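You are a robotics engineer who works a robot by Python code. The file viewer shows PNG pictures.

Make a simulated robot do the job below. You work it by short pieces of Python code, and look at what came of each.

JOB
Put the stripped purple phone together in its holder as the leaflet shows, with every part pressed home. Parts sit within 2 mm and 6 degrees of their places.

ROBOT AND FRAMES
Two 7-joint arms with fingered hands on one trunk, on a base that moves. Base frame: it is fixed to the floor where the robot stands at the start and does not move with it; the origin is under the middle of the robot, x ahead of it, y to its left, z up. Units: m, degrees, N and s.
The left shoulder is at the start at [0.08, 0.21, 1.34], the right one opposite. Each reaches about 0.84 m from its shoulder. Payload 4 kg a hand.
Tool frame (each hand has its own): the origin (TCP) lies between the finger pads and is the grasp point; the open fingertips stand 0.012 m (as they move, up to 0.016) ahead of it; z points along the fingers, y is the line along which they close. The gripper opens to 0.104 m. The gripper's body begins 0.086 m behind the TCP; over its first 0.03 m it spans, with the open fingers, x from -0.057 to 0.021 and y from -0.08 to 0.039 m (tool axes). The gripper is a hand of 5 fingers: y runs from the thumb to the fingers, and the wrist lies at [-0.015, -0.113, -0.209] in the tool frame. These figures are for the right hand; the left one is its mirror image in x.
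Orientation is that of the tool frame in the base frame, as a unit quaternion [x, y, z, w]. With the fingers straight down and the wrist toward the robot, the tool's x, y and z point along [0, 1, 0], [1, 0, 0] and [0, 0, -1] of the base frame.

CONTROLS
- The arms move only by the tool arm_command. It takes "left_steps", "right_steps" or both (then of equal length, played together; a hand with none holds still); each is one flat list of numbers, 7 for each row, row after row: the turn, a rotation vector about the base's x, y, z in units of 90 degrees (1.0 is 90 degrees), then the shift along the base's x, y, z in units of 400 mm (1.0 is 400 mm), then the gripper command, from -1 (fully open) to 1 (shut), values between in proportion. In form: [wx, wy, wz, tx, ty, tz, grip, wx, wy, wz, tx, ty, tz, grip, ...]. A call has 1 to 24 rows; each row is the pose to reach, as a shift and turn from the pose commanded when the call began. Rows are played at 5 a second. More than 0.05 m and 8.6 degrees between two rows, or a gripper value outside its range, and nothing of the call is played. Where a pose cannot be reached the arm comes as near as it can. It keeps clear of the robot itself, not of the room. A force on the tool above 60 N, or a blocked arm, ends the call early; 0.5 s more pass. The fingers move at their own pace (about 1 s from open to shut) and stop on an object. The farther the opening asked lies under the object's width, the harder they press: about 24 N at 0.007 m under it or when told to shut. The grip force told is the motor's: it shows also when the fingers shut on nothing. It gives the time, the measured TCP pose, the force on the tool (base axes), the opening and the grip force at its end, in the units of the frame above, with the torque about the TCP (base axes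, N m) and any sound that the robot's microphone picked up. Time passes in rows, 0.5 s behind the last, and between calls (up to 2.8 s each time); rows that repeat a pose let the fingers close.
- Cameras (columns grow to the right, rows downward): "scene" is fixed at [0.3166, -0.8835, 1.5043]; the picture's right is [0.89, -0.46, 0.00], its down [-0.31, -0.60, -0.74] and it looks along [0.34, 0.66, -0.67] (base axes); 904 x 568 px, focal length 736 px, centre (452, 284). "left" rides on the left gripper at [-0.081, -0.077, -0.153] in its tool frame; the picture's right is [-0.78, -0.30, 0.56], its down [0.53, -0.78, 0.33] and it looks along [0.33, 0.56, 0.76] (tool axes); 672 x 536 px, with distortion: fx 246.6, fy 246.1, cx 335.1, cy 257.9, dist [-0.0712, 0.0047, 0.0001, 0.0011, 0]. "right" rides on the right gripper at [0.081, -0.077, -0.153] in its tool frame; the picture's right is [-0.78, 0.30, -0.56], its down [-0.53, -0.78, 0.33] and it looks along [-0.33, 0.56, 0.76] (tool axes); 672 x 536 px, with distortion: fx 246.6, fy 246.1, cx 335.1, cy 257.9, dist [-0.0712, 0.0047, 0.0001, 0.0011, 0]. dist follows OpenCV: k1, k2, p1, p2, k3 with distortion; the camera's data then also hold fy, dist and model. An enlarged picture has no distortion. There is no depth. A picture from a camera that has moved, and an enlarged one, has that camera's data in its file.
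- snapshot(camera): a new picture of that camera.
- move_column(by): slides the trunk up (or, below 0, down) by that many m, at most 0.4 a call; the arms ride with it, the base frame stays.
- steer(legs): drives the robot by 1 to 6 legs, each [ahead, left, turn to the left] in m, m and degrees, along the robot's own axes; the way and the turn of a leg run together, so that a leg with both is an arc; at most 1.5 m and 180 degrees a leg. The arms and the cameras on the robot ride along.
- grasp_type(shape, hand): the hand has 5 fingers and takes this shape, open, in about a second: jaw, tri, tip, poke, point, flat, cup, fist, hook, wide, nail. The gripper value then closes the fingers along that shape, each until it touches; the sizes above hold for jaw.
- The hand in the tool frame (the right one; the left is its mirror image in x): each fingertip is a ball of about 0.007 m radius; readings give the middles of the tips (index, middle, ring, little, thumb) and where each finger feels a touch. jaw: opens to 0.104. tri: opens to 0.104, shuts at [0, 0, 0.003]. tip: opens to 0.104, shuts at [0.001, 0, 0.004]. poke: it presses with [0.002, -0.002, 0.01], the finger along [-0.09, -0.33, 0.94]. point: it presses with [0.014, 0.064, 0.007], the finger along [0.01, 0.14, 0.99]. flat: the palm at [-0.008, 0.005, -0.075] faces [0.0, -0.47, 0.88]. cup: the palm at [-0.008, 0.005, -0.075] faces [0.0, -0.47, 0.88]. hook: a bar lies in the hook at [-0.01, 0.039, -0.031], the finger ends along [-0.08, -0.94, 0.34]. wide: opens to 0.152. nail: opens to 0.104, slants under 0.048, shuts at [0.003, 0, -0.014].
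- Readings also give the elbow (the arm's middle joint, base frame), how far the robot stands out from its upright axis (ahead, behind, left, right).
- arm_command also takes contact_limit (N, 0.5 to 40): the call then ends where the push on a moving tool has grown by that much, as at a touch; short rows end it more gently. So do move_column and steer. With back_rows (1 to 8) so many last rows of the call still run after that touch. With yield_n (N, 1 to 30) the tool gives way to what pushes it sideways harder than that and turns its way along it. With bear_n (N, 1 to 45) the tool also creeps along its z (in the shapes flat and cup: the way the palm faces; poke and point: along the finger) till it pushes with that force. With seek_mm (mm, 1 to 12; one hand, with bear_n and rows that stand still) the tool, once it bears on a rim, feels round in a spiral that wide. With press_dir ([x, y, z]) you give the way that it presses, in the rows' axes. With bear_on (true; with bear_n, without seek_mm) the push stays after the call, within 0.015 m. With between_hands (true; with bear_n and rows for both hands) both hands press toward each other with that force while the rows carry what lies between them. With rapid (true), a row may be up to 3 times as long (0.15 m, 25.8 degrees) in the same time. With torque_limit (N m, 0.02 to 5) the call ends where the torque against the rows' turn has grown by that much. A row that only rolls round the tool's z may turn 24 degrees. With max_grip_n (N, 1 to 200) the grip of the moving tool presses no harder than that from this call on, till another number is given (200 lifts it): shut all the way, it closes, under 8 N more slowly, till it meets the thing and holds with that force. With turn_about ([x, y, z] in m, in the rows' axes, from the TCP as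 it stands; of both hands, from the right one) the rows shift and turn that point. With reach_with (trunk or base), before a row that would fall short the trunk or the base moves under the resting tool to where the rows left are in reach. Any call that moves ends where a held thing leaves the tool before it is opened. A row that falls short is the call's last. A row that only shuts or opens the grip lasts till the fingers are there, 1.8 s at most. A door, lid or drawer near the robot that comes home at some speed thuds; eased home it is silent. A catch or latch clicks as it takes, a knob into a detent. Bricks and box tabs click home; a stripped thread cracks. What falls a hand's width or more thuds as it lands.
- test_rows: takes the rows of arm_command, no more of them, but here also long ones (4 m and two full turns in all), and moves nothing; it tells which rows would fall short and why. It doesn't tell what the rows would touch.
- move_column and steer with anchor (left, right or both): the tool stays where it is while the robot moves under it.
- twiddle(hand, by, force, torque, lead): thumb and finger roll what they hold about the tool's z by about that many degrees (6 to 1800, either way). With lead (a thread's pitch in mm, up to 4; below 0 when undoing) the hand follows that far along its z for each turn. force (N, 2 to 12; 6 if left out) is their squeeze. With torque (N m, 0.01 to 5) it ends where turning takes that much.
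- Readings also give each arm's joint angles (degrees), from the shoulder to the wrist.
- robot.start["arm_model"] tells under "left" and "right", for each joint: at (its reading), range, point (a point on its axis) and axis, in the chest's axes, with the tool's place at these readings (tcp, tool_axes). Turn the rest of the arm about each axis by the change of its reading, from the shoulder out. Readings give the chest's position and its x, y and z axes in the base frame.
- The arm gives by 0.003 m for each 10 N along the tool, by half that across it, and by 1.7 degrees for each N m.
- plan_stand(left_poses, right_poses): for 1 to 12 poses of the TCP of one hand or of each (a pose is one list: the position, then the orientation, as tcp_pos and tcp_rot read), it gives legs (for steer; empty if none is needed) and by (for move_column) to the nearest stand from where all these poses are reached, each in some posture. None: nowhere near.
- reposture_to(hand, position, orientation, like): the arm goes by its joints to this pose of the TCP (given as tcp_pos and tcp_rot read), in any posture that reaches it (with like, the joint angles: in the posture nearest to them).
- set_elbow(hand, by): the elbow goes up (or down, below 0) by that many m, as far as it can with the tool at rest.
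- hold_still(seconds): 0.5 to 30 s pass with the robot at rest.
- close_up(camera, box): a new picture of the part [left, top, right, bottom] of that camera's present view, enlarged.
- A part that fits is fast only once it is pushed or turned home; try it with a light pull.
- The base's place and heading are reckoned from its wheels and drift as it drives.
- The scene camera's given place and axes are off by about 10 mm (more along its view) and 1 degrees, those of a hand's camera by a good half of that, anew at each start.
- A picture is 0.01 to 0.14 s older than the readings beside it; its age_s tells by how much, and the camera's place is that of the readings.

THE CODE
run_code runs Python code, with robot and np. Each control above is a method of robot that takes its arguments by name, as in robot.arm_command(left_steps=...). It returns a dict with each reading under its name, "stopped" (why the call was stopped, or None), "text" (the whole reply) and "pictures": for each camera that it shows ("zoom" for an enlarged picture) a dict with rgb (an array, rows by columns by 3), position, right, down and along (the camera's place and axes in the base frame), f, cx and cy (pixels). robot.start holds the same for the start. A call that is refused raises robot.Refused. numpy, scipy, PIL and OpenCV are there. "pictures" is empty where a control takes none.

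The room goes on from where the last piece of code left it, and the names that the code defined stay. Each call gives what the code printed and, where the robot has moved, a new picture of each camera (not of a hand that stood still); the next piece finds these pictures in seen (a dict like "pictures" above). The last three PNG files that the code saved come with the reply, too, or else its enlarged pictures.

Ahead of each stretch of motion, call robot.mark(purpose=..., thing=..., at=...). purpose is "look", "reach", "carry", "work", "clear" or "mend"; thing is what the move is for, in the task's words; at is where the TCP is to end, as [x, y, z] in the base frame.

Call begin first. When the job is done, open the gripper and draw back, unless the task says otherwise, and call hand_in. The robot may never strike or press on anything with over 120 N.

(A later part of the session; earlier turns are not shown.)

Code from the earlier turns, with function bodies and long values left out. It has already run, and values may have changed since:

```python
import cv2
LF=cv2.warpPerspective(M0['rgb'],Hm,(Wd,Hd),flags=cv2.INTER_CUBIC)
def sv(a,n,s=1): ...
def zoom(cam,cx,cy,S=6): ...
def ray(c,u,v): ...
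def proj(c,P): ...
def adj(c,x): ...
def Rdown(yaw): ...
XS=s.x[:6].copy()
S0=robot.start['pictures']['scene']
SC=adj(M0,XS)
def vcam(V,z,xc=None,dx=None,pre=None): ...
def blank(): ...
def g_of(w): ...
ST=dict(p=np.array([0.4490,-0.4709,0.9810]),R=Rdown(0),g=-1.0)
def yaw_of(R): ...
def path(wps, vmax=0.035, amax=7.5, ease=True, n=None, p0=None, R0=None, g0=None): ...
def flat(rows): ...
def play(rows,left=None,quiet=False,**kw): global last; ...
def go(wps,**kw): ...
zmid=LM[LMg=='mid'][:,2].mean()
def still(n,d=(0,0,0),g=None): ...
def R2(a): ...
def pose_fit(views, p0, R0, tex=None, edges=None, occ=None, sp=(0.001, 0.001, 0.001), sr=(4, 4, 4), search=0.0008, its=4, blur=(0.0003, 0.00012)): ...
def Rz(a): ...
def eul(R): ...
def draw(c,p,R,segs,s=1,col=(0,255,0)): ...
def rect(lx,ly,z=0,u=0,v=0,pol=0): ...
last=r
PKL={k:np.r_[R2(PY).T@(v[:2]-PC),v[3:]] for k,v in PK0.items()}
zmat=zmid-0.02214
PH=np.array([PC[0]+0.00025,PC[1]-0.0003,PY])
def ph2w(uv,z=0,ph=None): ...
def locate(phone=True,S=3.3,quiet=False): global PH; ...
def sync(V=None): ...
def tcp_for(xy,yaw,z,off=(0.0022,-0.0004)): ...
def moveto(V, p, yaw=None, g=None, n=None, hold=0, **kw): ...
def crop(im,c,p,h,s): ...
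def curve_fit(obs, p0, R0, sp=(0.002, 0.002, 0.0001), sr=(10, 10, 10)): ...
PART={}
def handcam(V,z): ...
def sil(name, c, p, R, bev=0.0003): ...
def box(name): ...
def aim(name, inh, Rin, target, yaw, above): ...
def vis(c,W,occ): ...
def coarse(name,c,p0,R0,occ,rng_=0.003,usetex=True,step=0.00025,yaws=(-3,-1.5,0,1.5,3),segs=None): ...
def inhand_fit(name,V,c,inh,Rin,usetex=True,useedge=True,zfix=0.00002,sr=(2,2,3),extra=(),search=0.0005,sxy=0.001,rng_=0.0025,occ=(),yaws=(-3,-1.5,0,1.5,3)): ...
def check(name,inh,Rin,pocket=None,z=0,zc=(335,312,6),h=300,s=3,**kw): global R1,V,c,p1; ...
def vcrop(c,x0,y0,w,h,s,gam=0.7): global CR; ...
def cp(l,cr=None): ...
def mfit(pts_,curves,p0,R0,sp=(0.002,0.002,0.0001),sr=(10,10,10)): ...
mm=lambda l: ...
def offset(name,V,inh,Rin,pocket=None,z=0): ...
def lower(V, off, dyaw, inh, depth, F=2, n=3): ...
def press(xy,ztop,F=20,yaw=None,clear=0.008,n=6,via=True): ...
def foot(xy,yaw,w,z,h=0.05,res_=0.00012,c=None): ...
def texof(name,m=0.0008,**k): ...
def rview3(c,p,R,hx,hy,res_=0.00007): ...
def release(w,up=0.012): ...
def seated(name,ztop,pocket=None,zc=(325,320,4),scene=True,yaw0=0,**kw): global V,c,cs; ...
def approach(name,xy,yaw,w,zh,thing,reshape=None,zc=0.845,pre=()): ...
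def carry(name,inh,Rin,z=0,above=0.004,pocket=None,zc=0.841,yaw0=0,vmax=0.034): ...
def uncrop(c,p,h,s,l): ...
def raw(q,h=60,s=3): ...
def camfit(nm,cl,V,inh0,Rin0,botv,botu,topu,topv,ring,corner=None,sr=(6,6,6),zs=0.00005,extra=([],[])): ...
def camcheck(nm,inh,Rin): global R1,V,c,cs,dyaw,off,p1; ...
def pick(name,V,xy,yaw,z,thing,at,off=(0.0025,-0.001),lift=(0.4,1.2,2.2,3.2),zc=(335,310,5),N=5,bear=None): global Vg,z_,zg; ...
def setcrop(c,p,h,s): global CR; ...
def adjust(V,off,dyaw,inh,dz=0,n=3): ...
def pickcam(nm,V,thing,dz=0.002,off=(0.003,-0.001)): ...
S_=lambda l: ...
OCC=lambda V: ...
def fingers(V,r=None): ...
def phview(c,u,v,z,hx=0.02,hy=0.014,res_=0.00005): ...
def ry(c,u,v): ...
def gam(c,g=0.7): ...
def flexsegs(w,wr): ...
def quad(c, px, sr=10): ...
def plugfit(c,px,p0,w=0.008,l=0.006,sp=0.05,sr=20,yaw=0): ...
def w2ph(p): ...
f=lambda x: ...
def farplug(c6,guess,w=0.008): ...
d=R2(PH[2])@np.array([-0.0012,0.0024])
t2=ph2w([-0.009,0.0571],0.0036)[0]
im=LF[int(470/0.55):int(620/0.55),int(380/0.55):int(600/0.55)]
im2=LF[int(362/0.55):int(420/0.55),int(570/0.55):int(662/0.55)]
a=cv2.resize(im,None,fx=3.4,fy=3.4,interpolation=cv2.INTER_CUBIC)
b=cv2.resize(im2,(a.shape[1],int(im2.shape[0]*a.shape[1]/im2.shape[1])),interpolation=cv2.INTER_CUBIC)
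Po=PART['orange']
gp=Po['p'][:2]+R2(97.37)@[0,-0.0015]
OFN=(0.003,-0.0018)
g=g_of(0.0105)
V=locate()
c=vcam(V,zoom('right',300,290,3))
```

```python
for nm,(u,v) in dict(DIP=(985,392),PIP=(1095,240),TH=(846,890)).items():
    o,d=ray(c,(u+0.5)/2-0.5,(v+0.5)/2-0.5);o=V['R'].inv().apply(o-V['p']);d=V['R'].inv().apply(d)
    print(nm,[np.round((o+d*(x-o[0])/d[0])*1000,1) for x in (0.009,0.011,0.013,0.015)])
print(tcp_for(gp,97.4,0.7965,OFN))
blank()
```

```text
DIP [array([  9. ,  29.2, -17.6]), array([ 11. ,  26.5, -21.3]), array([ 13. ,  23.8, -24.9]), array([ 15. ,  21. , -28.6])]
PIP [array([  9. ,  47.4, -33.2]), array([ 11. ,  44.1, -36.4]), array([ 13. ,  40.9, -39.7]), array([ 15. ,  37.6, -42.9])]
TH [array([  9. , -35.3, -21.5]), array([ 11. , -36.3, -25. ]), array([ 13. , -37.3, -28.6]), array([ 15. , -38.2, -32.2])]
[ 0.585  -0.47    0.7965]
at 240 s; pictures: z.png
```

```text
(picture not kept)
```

```python
tg=ph2w(PKL['orange'][:2])[0]
moveto(V,tcp_for(gp,97.4,0.7966,(0.003,0.0008)),n=3,hold=1)
play(still(1,g=1),max_grip_n=5)
Vg=locate();zg=zoom('right',300,290,3);sync(Vg)
robot.mark(purpose='carry',thing='orange flex cable',at=[tg[0]+0.002,tg[1]-0.004,zmid-0.0035])
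play([[0,0,0,0,-0.0002*k,0.008*k,1] for k in (0.3,1,2,3,4,5)])
V=locate();c=vcam(V,zoom('right',310,295,3.5));cs=adj(zoom('scene',*proj(adj(S0,XS),V['p'])[0],5),XS)
inh=Vg['R'].inv().apply(Po['p']-Vg['p']);Rin=Vg['R'].inv()*Rz(Po['yaw']);inh[1]=-0.002;print(inh)
sv(draw(gam(c),V['p']+V['R'].apply(inh),V['R']*Rin,flexsegs(0.011,0.009),2),'a.png')
sv(draw(gam(cs),V['p']+V['R'].apply(inh),V['R']*Rin,flexsegs(0.011,0.009),1.3),'b.png')
```

```text
stop: None | t 241.2 pos [0.5851, -0.4727, 0.7966] cmd [ 0.5854 -0.4726  0.7966] yaw 97.6 F [0.5, 0.6, -0.6] w 0.0106 gf 0.1 tips [0.0032, 0.012, -0.0134] [0.0023, -0.0135, -0.0154]
   > right joints allow a turn about the tool's z of: [300.0, -60.0]
stop: None | t 242.3 pos [0.5849, -0.4726, 0.7966] cmd [ 0.5854 -0.4726  0.7966] yaw 97.6 F [0.0, 0.0, -0.2] w 0.0028 gf 4.9 tips [0.0047, 0.0058, -0.0139] [0.0024, -0.0112, -0.0165]
   > right_mean force: [0.05, 0.04, 0.26]
   > right_touch: [[0.0021, 0.0005, -0.0096], -, -, -, [0.0042, -0.0076, -0.0084]]
   > right joints allow a turn about the tool's z of: [300.0, -60.0]
fit [(46, 0.39), (131, 0.28), (40, 0.32)] tool [ 0.5852 -0.4723  0.7965] yaw 97.44 z [-0.0037 -0.0025] | phone [0.42 0.41 0.02]
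stop: None | t 243.9 pos [0.5851, -0.4742, 0.8352] cmd [ 0.5852 -0.4733  0.8365] yaw 97.6 F [0.2, 0.5, 0.6] w 0.0 gf 5.4 tips [0.0041, 0.0049, -0.014] [0.0028, -0.0092, -0.0149]
   > right_touch: [[0.0027, 0.0, -0.0087], -, -, -, [0.005, -0.0072, -0.0079]]
   > right joints allow a turn about the tool's z of: [310.0, -70.0]
fit [(34, 0.61), (146, 0.37), (43, 0.39)] tool [ 0.5853 -0.4739  0.8346] yaw 97.41 z [-0.004 -0.004] | phone [0.39 0.44 0.01]
[ 0.0044 -0.002  -0.0091]
at 244 s; pictures: scene, right, a.png, b.png
```

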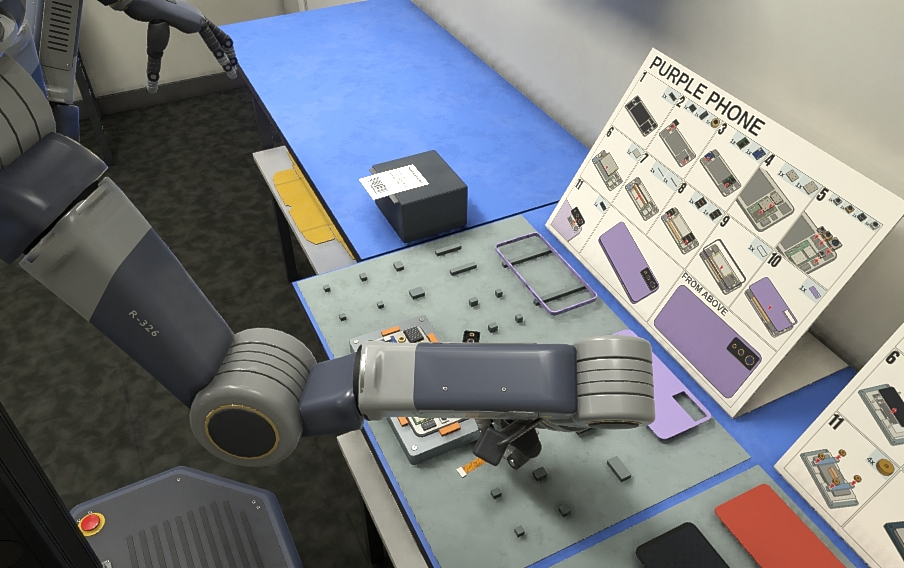

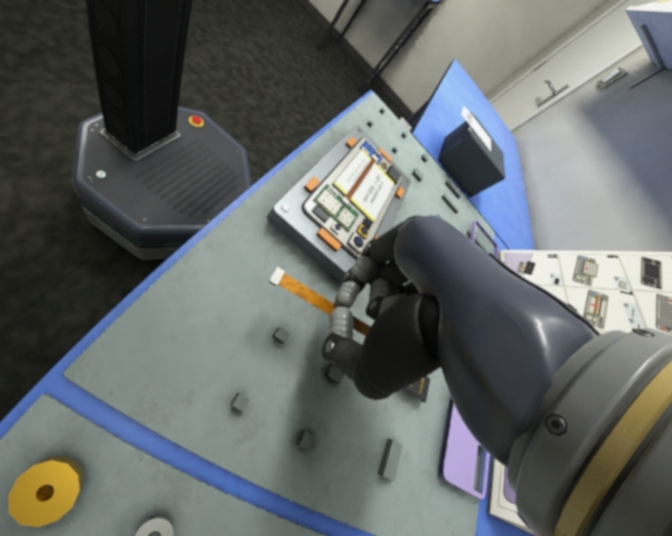

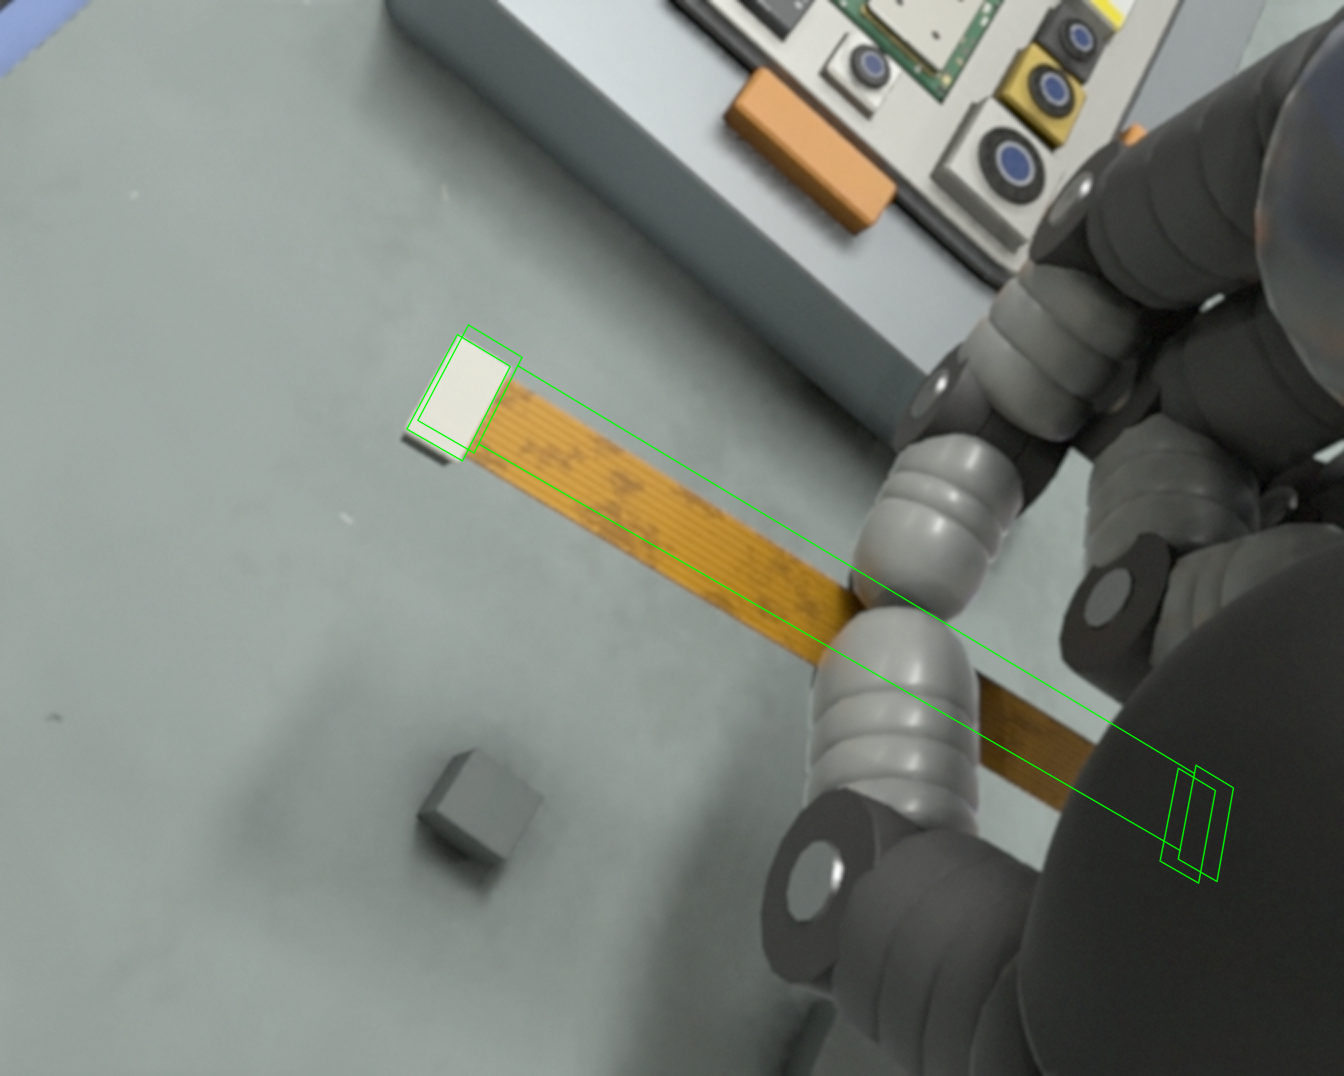

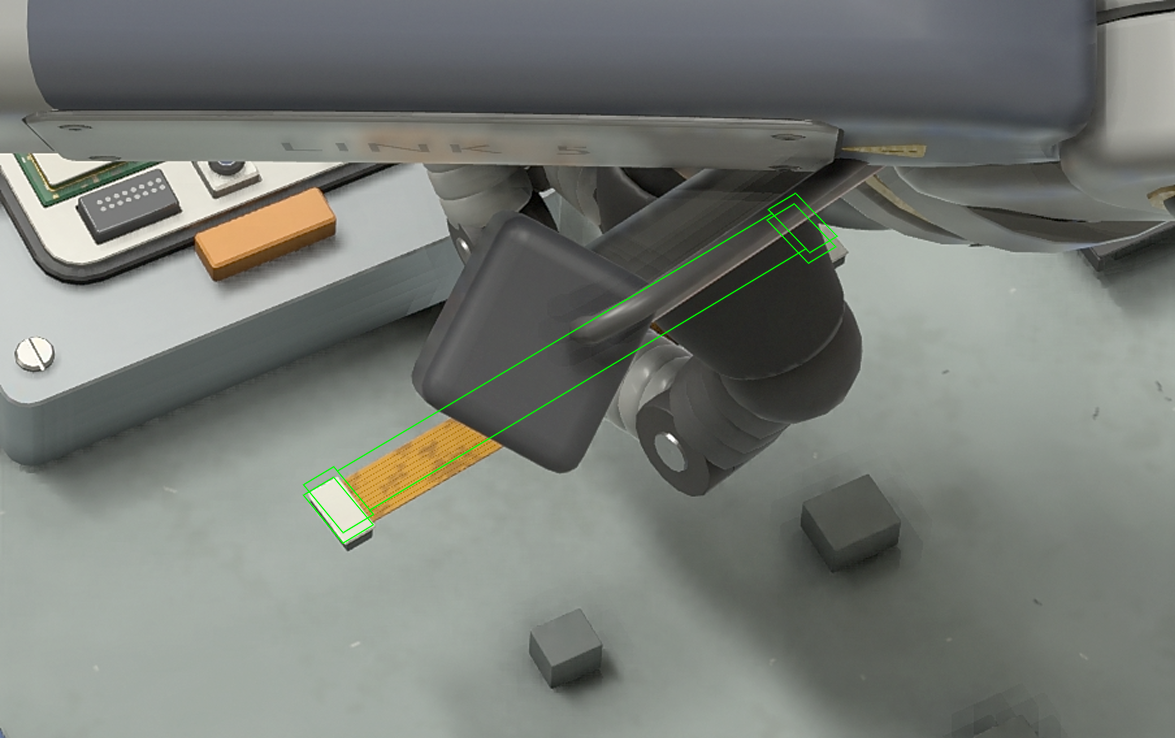

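```python
def orfit(V,views,inh,Rin,sr=(8,3,3)):
    p=V['p']+V['R'].apply(inh);R=V['R']*Rin
    T=np.array([[u,v,0] for u in np.arange(-0.0038,0.00381,0.0002) for v in np.arange(-0.0445,0.0446,0.0003)])
    E=[(np.array([s*0.0045,a,0]),np.array([s*0.0045,b,0]),0) for s in(1,-1) for a,b in((0.008,0.026),(0.026,0.044),(-0.026,-0.008),(-0.044,-0.026))]
    E+=[(np.array(a)+[0,sg*0.04825,0],np.array(b)+[0,sg*0.04825,0],0) for sg in (1,-1) for a,b,_ in rect(0.011,0.006,0)]
    oc=fingers(V)+OCC(V)+[(V['p']+V['R'].apply([0.081,-0.077,-0.153-0.02]),0.0),(V['p']+V['R'].apply([-0.005,-0.02,-0.055]),0.02)]
    p,R=pose_fit(views,p,R,tex=(T,SC,Po['p'],Rz(Po['yaw'])),edges=[E]*len(views),occ=oc,sp=(0.002,0.002,0.001),sr=sr,search=0.0008,its=5,blur=(0.0004,0.00015))
    print('in hand',np.round(V['R'].inv().apply(p-V['p'])*1000,2),'ypr',eul(R),'hand yaw %.2f'%yaw_of(V['R']));return p,R,V['R'].inv().apply(p-V['p']),V['R'].inv()*R
inh[1]=-0.0042;inh[2]=-0.0083
p1,R1,inh,Rin=orfit(V,[c,cs],inh,Rz(-0.5)*Rin if False else Rin)
sv(draw(gam(c),p1,R1,flexsegs(0.011,0.009),2),'a.png')
sv(draw(gam(cs),p1,R1,flexsegs(0.011,0.009),1.3),'b.png')
```

```text
[(('tex', 0, 5223), 0.86), (('edge', 0, 213), 1.27), (('tex', 1, 5187), 0.7), (('edge', 1, 163), 0.95)]
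in hand [ 4.38 -4.28 -8.38] ypr [95.37 -2.24  4.42] hand yaw 97.41
at 244 s; pictures: a.png, b.png
```

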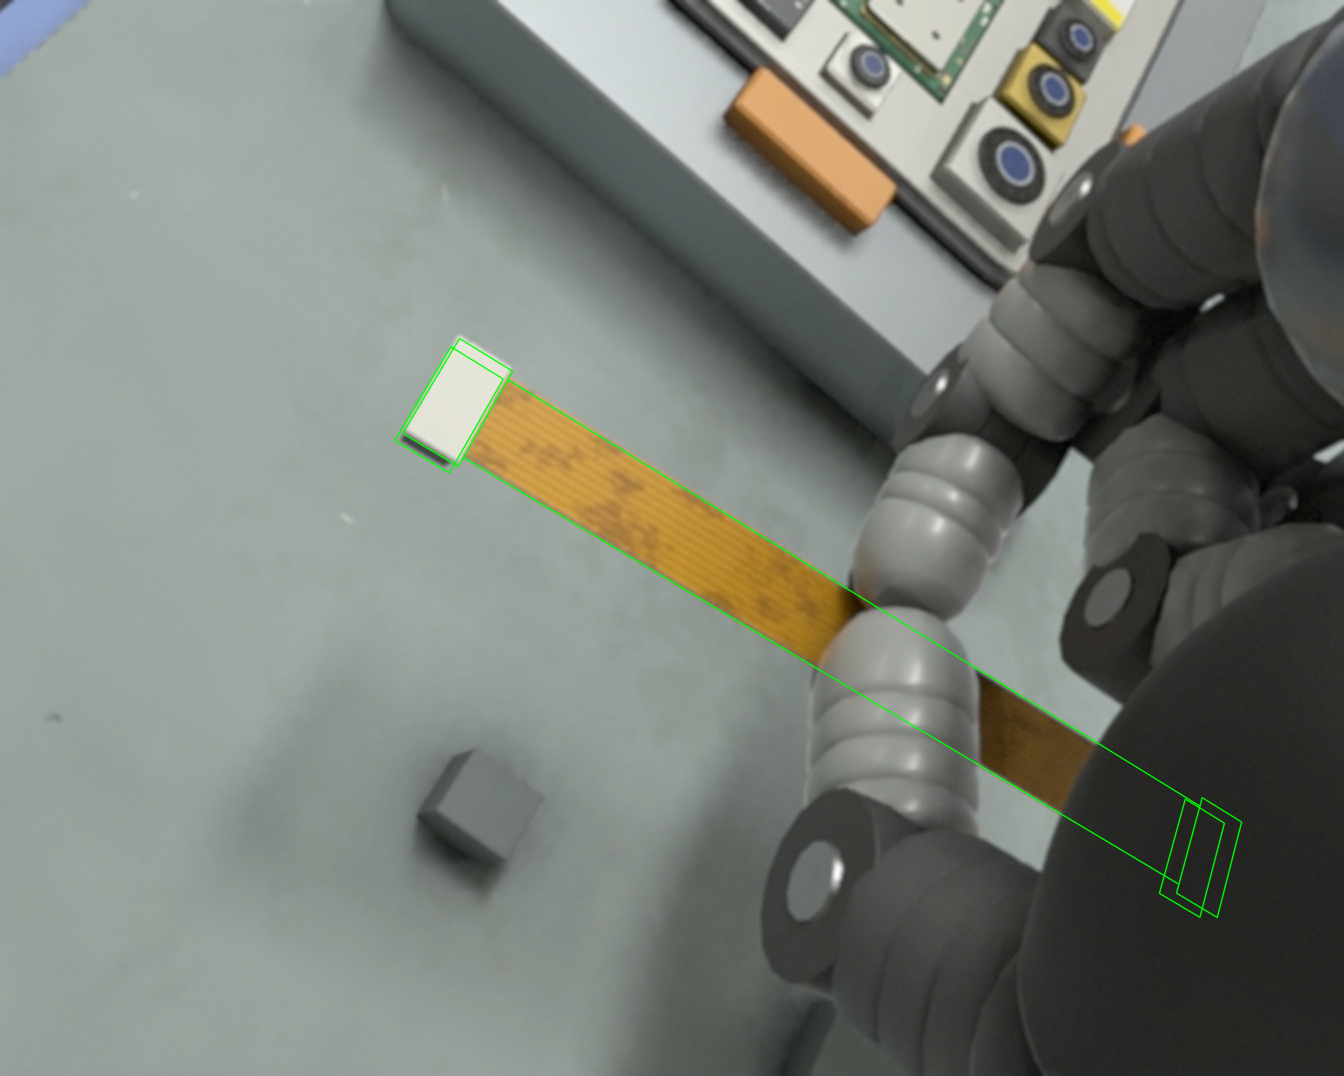

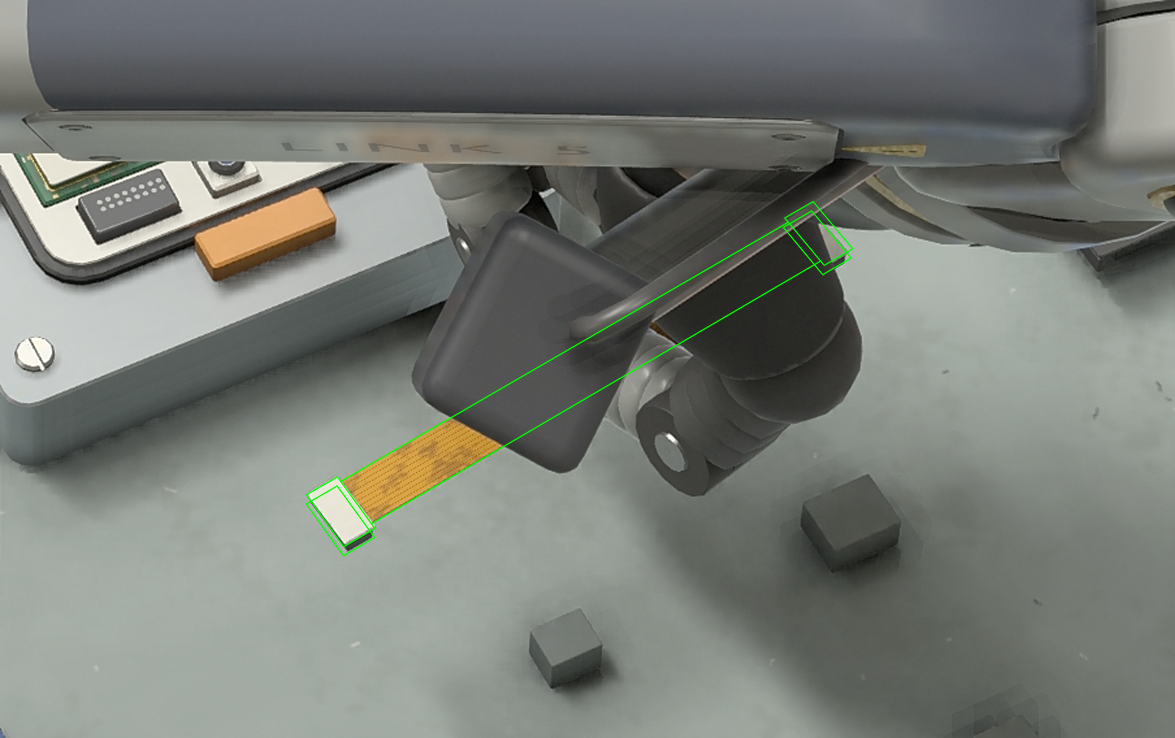

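```python
ends=lambda p,R:p+R.apply([[0,0.04825,0],[0,-0.04825,0]])
print(ends(p1,R1),R1.as_matrix())
def flexaim(inh,Rin,zc_):
    d=(Rdown(0)*Rin).apply([0,1,0]);ty=PH[2]-np.degrees(np.arctan2(-d[0],d[1]));R=Rdown(ty)
    return ph2w(PKL['orange'][:2],zc_)[0]-R.apply(inh),ty
tp,ty=flexaim(inh,Rin,0.0105);print(tp,ty)
sync(V)
go([(np.r_[0.575,-0.44,0.843],70,1),(np.r_[tp[:2]+[0.003,-0.012],0.840],ty,1),(np.r_[tp[:2],0.834],None,1),(tp,None,1)],vmax=0.02,amax=6.5)
V=locate();c=vcam(V,zoom('right',310,295,3.5));cs=adj(zoom('scene',*proj(adj(S0,XS),ph2w([-0.024,-0.005])[0])[0],6),XS)
p1,R1,inh,Rin=orfit(V,[c,cs],inh,Rin)
print([w2ph(e) for e in ends(p1,R1)])
sv(draw(gam(c),p1,R1,flexsegs(0.011,0.009),1.7),'a.png')
sv(draw(gam(cs),p1,R1,flexsegs(0.011,0.009),1.4),'b.png')
```

```text
[[ 0.5335 -0.483   0.8408]
 [ 0.6295 -0.4743  0.8452]] [[-0.0935 -0.9949 -0.039 ]
 [ 0.9929 -0.0903 -0.0771]
 [ 0.0732 -0.0459  0.9963]]
[ 0.5371 -0.3245  0.8269] 0.9758133347550875
stop: None | t 248.2 pos [0.5391, -0.3231, 0.8293] cmd [ 0.5371 -0.3245  0.8269] yaw 1.1 F [0.4, -0.2, -0.9] w 0.0 gf 5.5 tips [0.0041, 0.0049, -0.014] [0.0028, -0.0092, -0.0149]
   > right_touch: [[0.002, -0.0001, -0.0099], -, -, -, [0.0054, -0.0074, -0.0088]]
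   > right joints allow a turn about the tool's z of: [90.0, -220.0]
fit [(54, 0.95), (130, 0.38), (77, 0.49)] tool [ 0.5388 -0.3254  0.8287] yaw 1.24 z [-0.0048  0.0022] | phone [0.4  0.21 0.02]
[(('tex', 0, 5187), 0.46), (('edge', 0, 209), 1.4), (('tex', 1, 4624), 0.53), (('edge', 1, 204), 1.08)]
in hand [ 5.13 -5.61 -9.82] ypr [-0.5  -3.35 -1.58] hand yaw 1.24
[array([-24.2986,  57.2168,  12.4804]), array([-23.0125, -39.2393,  15.0936])]
at 248 s; pictures: scene, right, a.png, b.png
```

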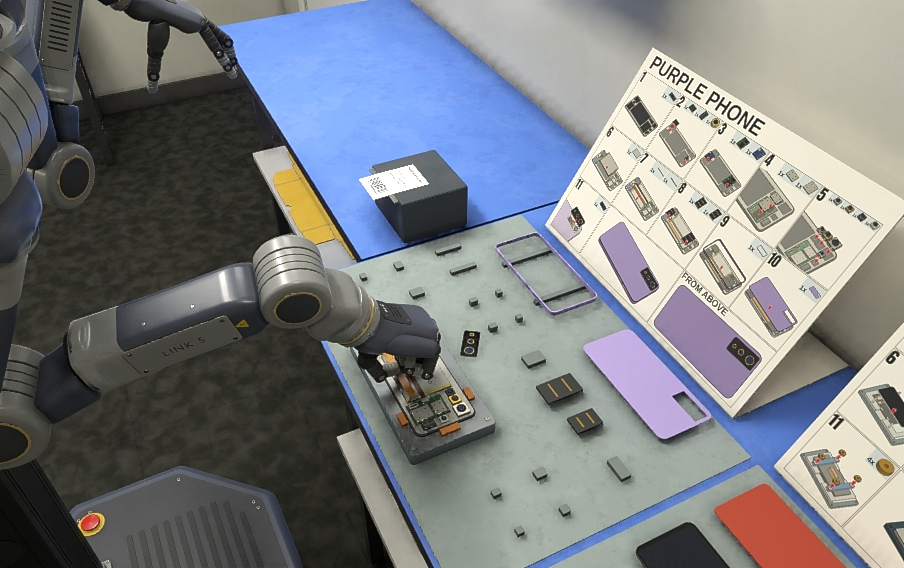

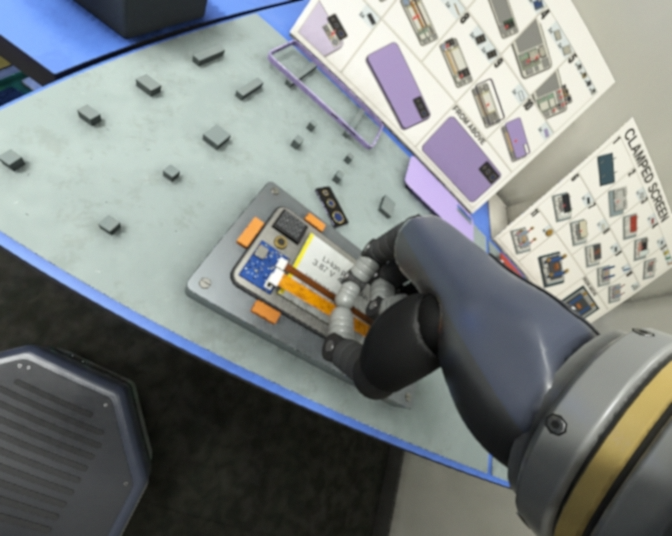

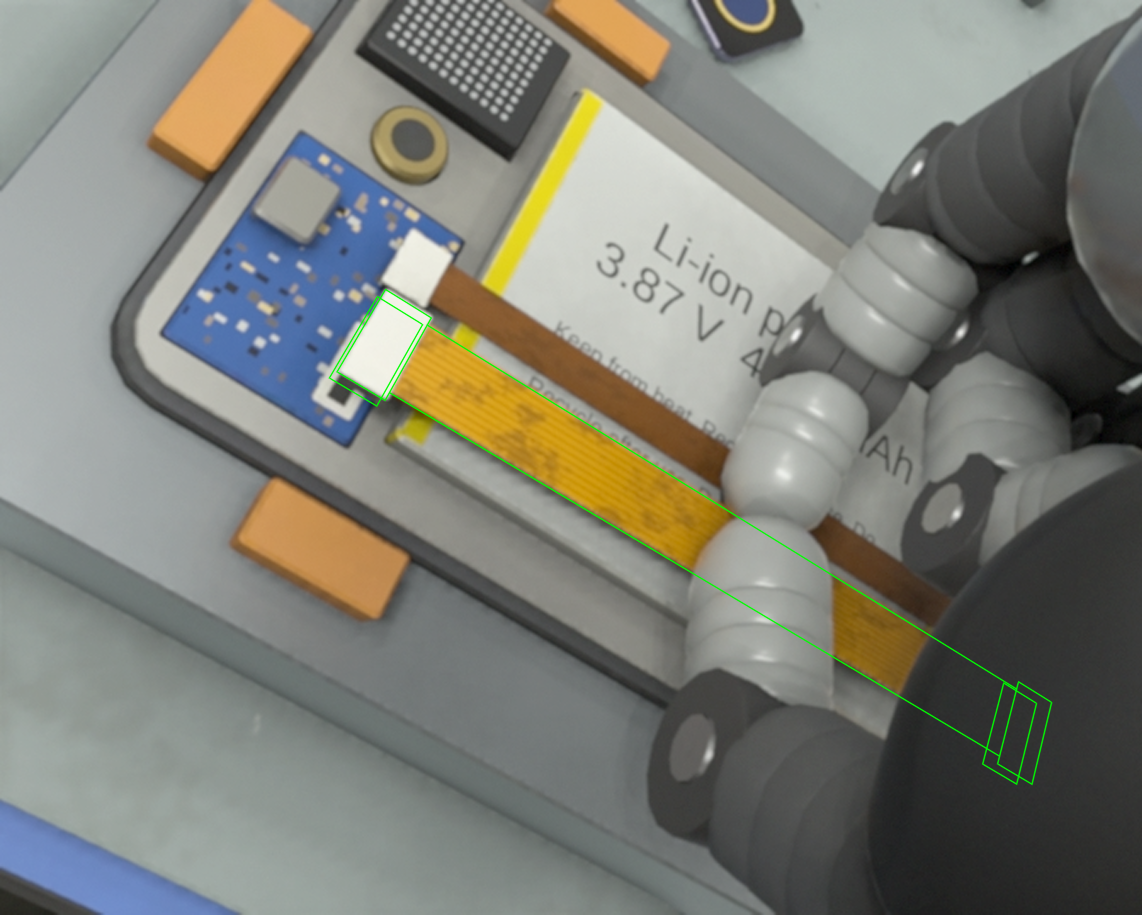

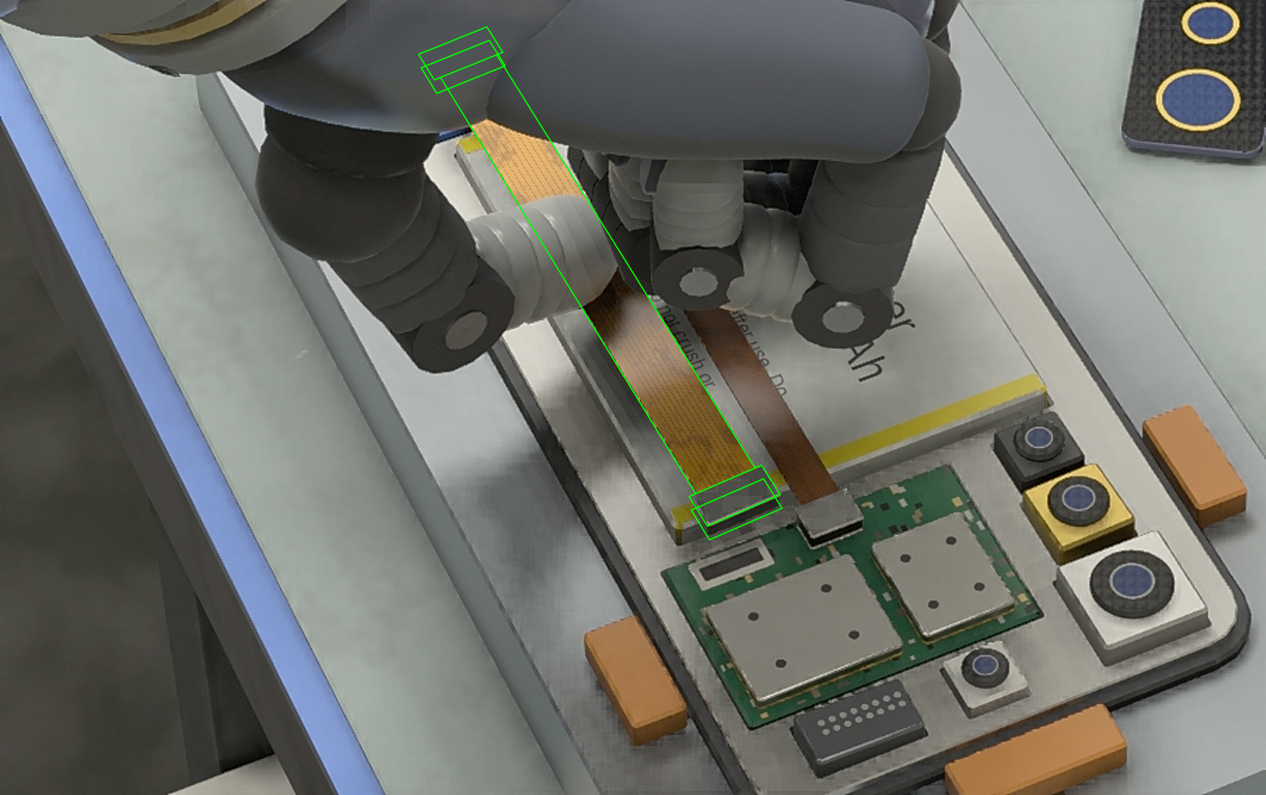

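```python
def flexoff(p,R):
    e=[w2ph(x) for x in ends(p,R)];print(np.round(e,2));m=(e[0]+e[1])/2;d=e[0]-e[1]
    return np.r_[R2(PH[2])@(m[:2]-[-24,8.95])/1000,0],np.degrees(np.arctan2(-d[0],d[1]))
off,dyaw=flexoff(p1,R1);print(off,dyaw)
adjust(V,off,dyaw,inh,dz=-0.0062,n=3)
V=locate();c=vcam(V,zoom('right',310,295,3.5));cs=adj(zoom('scene',*proj(adj(S0,XS),ph2w([-0.024,-0.005])[0])[0],6),XS)
p1,R1,inh,Rin=orfit(V,[c,cs],inh,Rin);off,dyaw=flexoff(p1,R1);print(off,dyaw)
tg=ph2w(PKL['orange'][:2],0.0036)[0]
sv(draw(gam(c),tg,Rz(PH[2]),flexsegs(0.011,0.009),1.7),'a.png')
sv(draw(gam(cs),tg,Rz(PH[2]),flexsegs(0.011,0.009),1.4),'b.png')
```

```text
[[-24.3   57.22  12.48]
 [-23.01 -39.24  15.09]]
[0.0003 0.     0.    ] 0.7638633238395351
stop: None | t 249.3 pos [0.539, -0.3221, 0.8224] cmd [ 0.5384 -0.3255  0.8225] yaw 0.6 F [-0.7, -0.7, 0.0] w 0.0 gf 5.0 tips [0.0041, 0.0049, -0.014] [0.0028, -0.0092, -0.0149]
   > right_touch: [[0.0021, -0.0005, -0.0092], -, -, -, [0.0052, -0.0077, -0.0081]]
   > right joints allow a turn about the tool's z of: [90.0, -220.0]
fit [(62, 0.89), (76, 0.67), (74, 0.54)] tool [ 0.5393 -0.3247  0.8225] yaw 0.68 z [-0.0053  0.0009] | phone [0.4  0.24 0.01]
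[(('tex', 0, 5196), 0.65), (('edge', 0, 191), 1.91), (('tex', 1, 4633), 0.54), (('edge', 1, 205), 1.03)]
in hand [ 5.26 -5.6  -9.85] ypr [-0.65 -3.77 -0.92] hand yaw 0.68
[[-23.61  58.08   6.92]
 [-22.57 -38.41   8.4 ]]
[0.0009 0.0009 0.    ] 0.6164751046055802
at 249 s; pictures: scene, right, a.png, b.png
```

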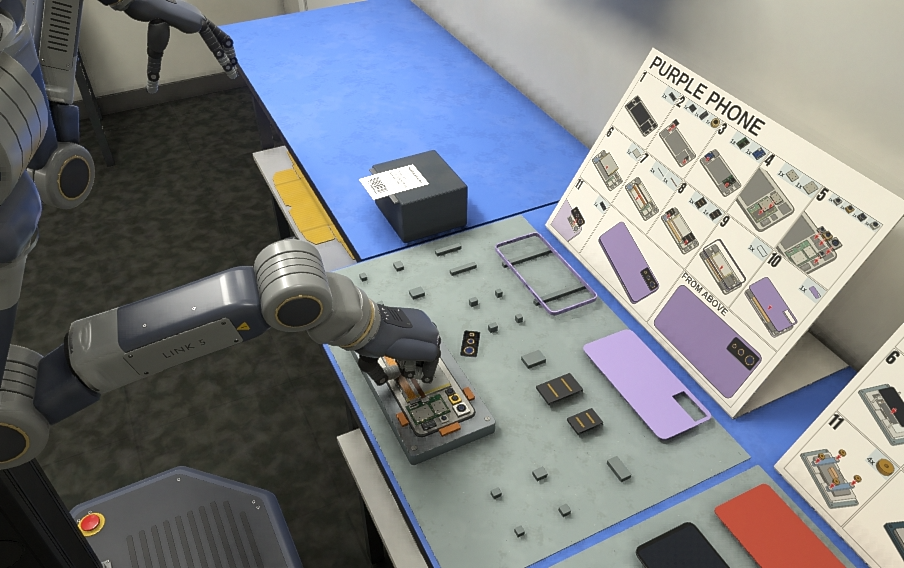

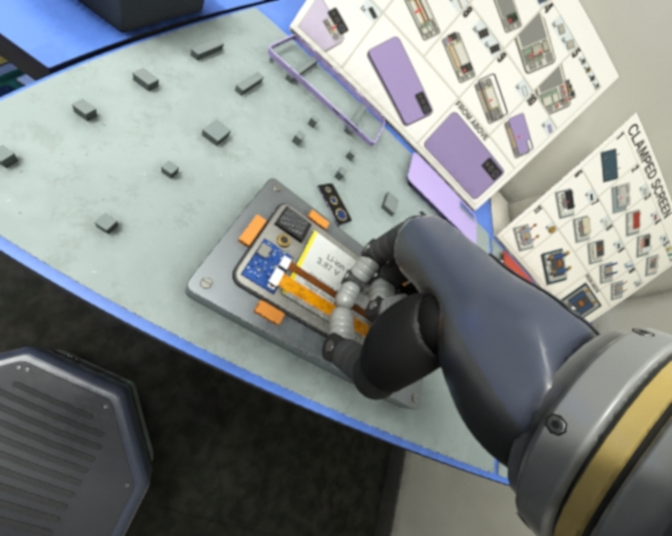

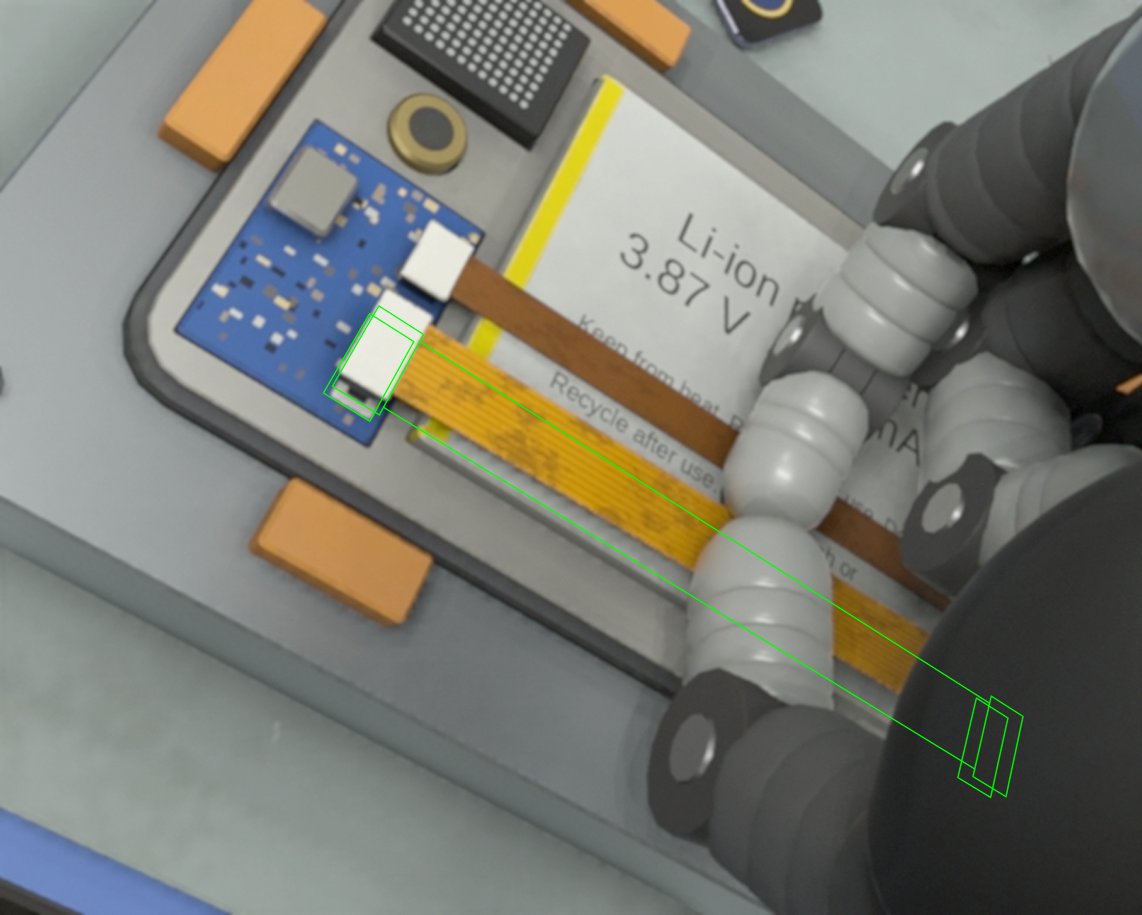

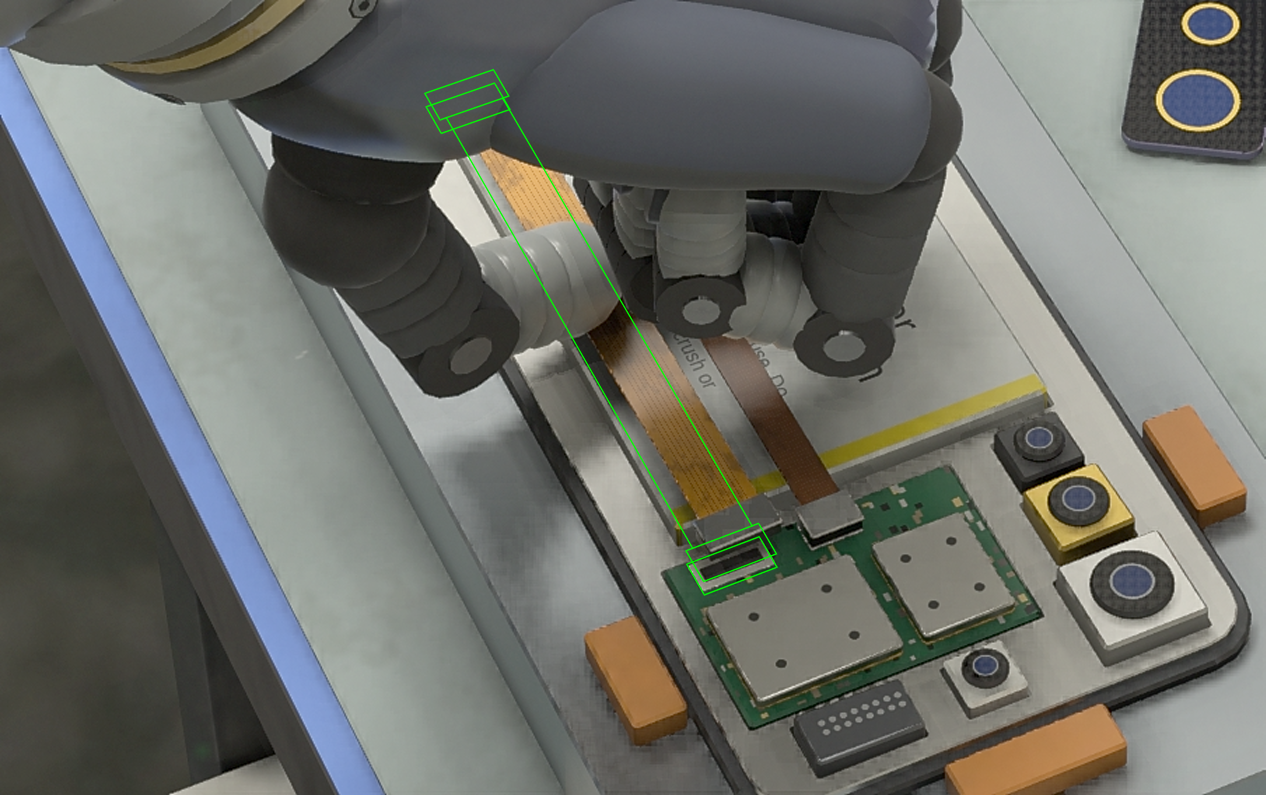

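```python
r=lower(V,off,dyaw,inh,0.0016,F=1.5,n=3)
V=locate();c=vcam(V,zoom('right',310,295,3.5));cs=adj(zoom('scene',*proj(adj(S0,XS),ph2w([-0.024,-0.005])[0])[0],6),XS)
p1,R1,inh,Rin=orfit(V,[c,cs],inh,Rin);off,dyaw=flexoff(p1,R1);print(off,dyaw)
tg=ph2w(PKL['orange'][:2],0.0036)[0]
c6=vcam(V,zoom('right',280,280,6));e=ends(tg,Rz(PH[2]))
sv(np.hstack([crop(draw(gam(c6),tg,Rz(PH[2]),flexsegs(0.011,0.009),3),c6,e[0],350,3),crop(draw(gam(cs),tg,Rz(PH[2]),flexsegs(0.011,0.009),5),cs,e[1],350,5)]),'a.png')
```

```text
stop: None | t 250.2 pos [0.5381, -0.3245, 0.8212] cmd [ 0.5383 -0.3256  0.8212] yaw -0.3 F [0.8, -0.3, 2.2] w 0.0 gf 5.3 tips [0.0036, 0.0044, -0.0139] [0.0028, -0.0092, -0.0149]
   > right_mean force: [0.11, -0.1, 2.51]
   > right_touch: [[0.0031, 0.001, -0.0086], -, -, -, [0.0052, -0.0075, -0.0089]]
   > right joints allow a turn about the tool's z of: [90.0, -220.0]
fit [(54, 0.76), (81, 0.28), (75, 0.54)] tool [ 0.5381 -0.3257  0.8211] yaw -0.19 z [-0.0063 -0.0001] | phone [0.31 0.2  0.03]
[(('tex', 0, 5190), 0.77), (('edge', 0, 171), 1.41), (('tex', 1, 4621), 0.57), (('edge', 1, 201), 1.05)]
in hand [ 5.23 -5.72 -9.8 ] ypr [-1.33 -4.69 -1.17] hand yaw -0.19
[[-24.11  57.16   5.24]
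 [-24.24 -39.33   7.02]]
[-0.0002 -0.      0.    ] -0.07809890076060987
at 250 s; pictures: scene, a.png
```

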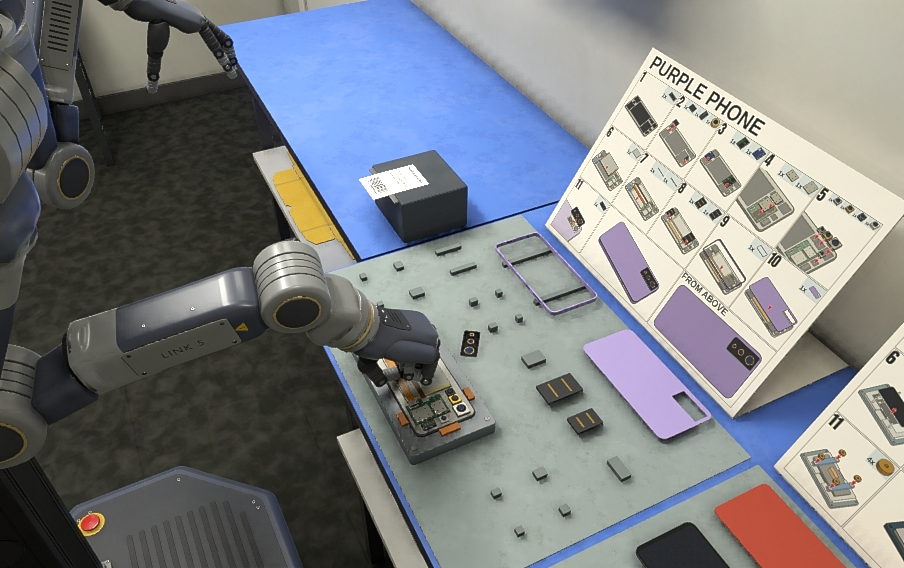

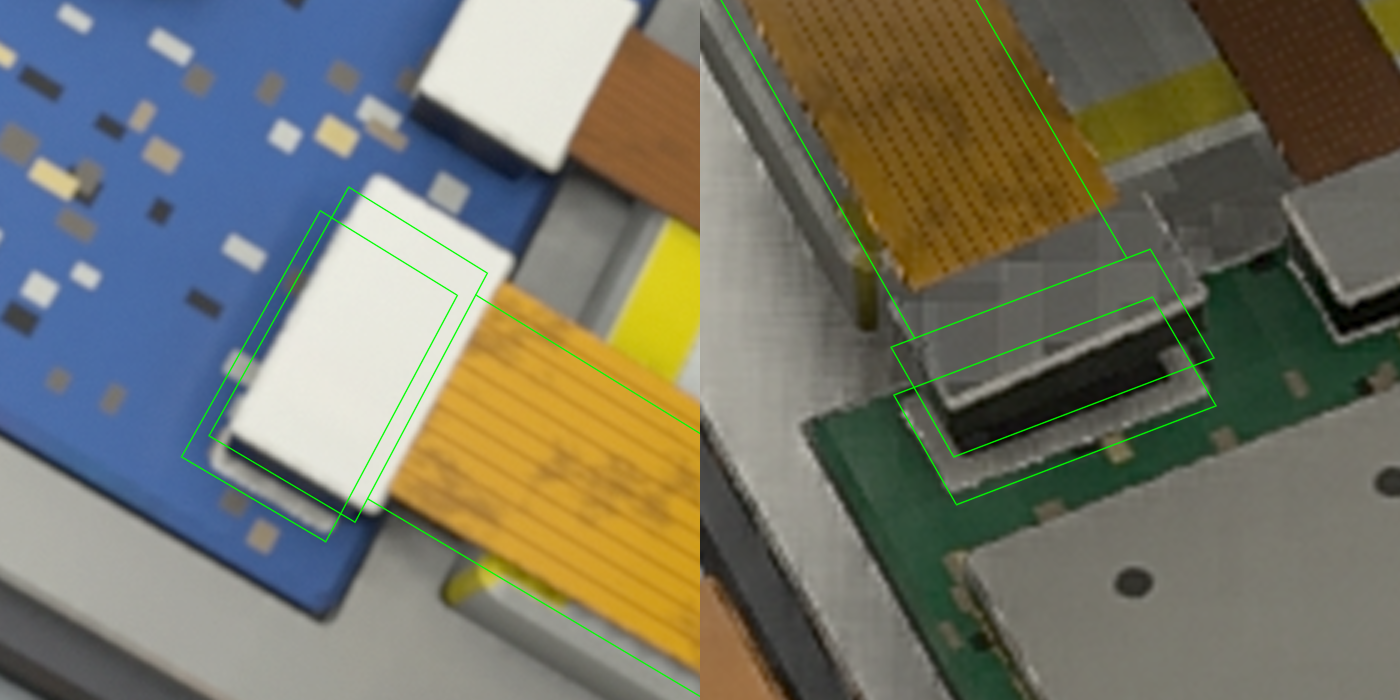

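```python
sync(V)
robot.mark(purpose='clear',thing='orange flex cable',at=list(V['p']+[0,0,0.008]))
g=g_of(0.019)
play([[0,0,0,0,0,0.0009,g],[0,0,0,0,0,0.001,g],[0,0,0,0,0,0.001,g]])
V=locate();c=vcam(V,zoom('right',310,295,3.5));cs=adj(zoom('scene',*proj(adj(S0,XS),ph2w([-0.024,-0.005])[0])[0],6),XS)
tg=ph2w(PKL['orange'][:2],0.0036)[0]
c6=vcam(V,zoom('right',280,280,6));e=ends(tg,Rz(PH[2]))
sv(np.hstack([crop(draw(gam(c6),tg,Rz(PH[2]),flexsegs(0.011,0.009),3),c6,e[0],350,3),crop(draw(gam(cs),tg,Rz(PH[2]),flexsegs(0.011,0.009),5),cs,e[1],350,5)]),'a.png')
sv(draw(gam(c),tg,Rz(PH[2]),flexsegs(0.011,0.009),1.7),'b.png')
```

```text
stop: None | t 251.6 pos [0.5379, -0.3247, 0.8211] cmd [ 0.5381 -0.3257  0.8221] yaw -0.2 F [0.3, -0.8, 2.1] w 0.0229 gf 0.1 tips [0.0018, 0.0184, -0.0135] [0.002, -0.0192, -0.0149]
   > right_touch: [[0.0061, 0.0141, -0.0075], -, -, -, [0.0048, -0.0179, -0.0077]]
   > right joints allow a turn about the tool's z of: [90.0, -220.0]
fit [(54, 0.72), (60, 0.34), (71, 0.55)] tool [ 0.538  -0.326   0.8209] yaw -0.18 z [-0.0071 -0.0001] | phone [ 0.28  0.22 -0.  ]
at 252 s; pictures: scene, right, a.png, b.png
```

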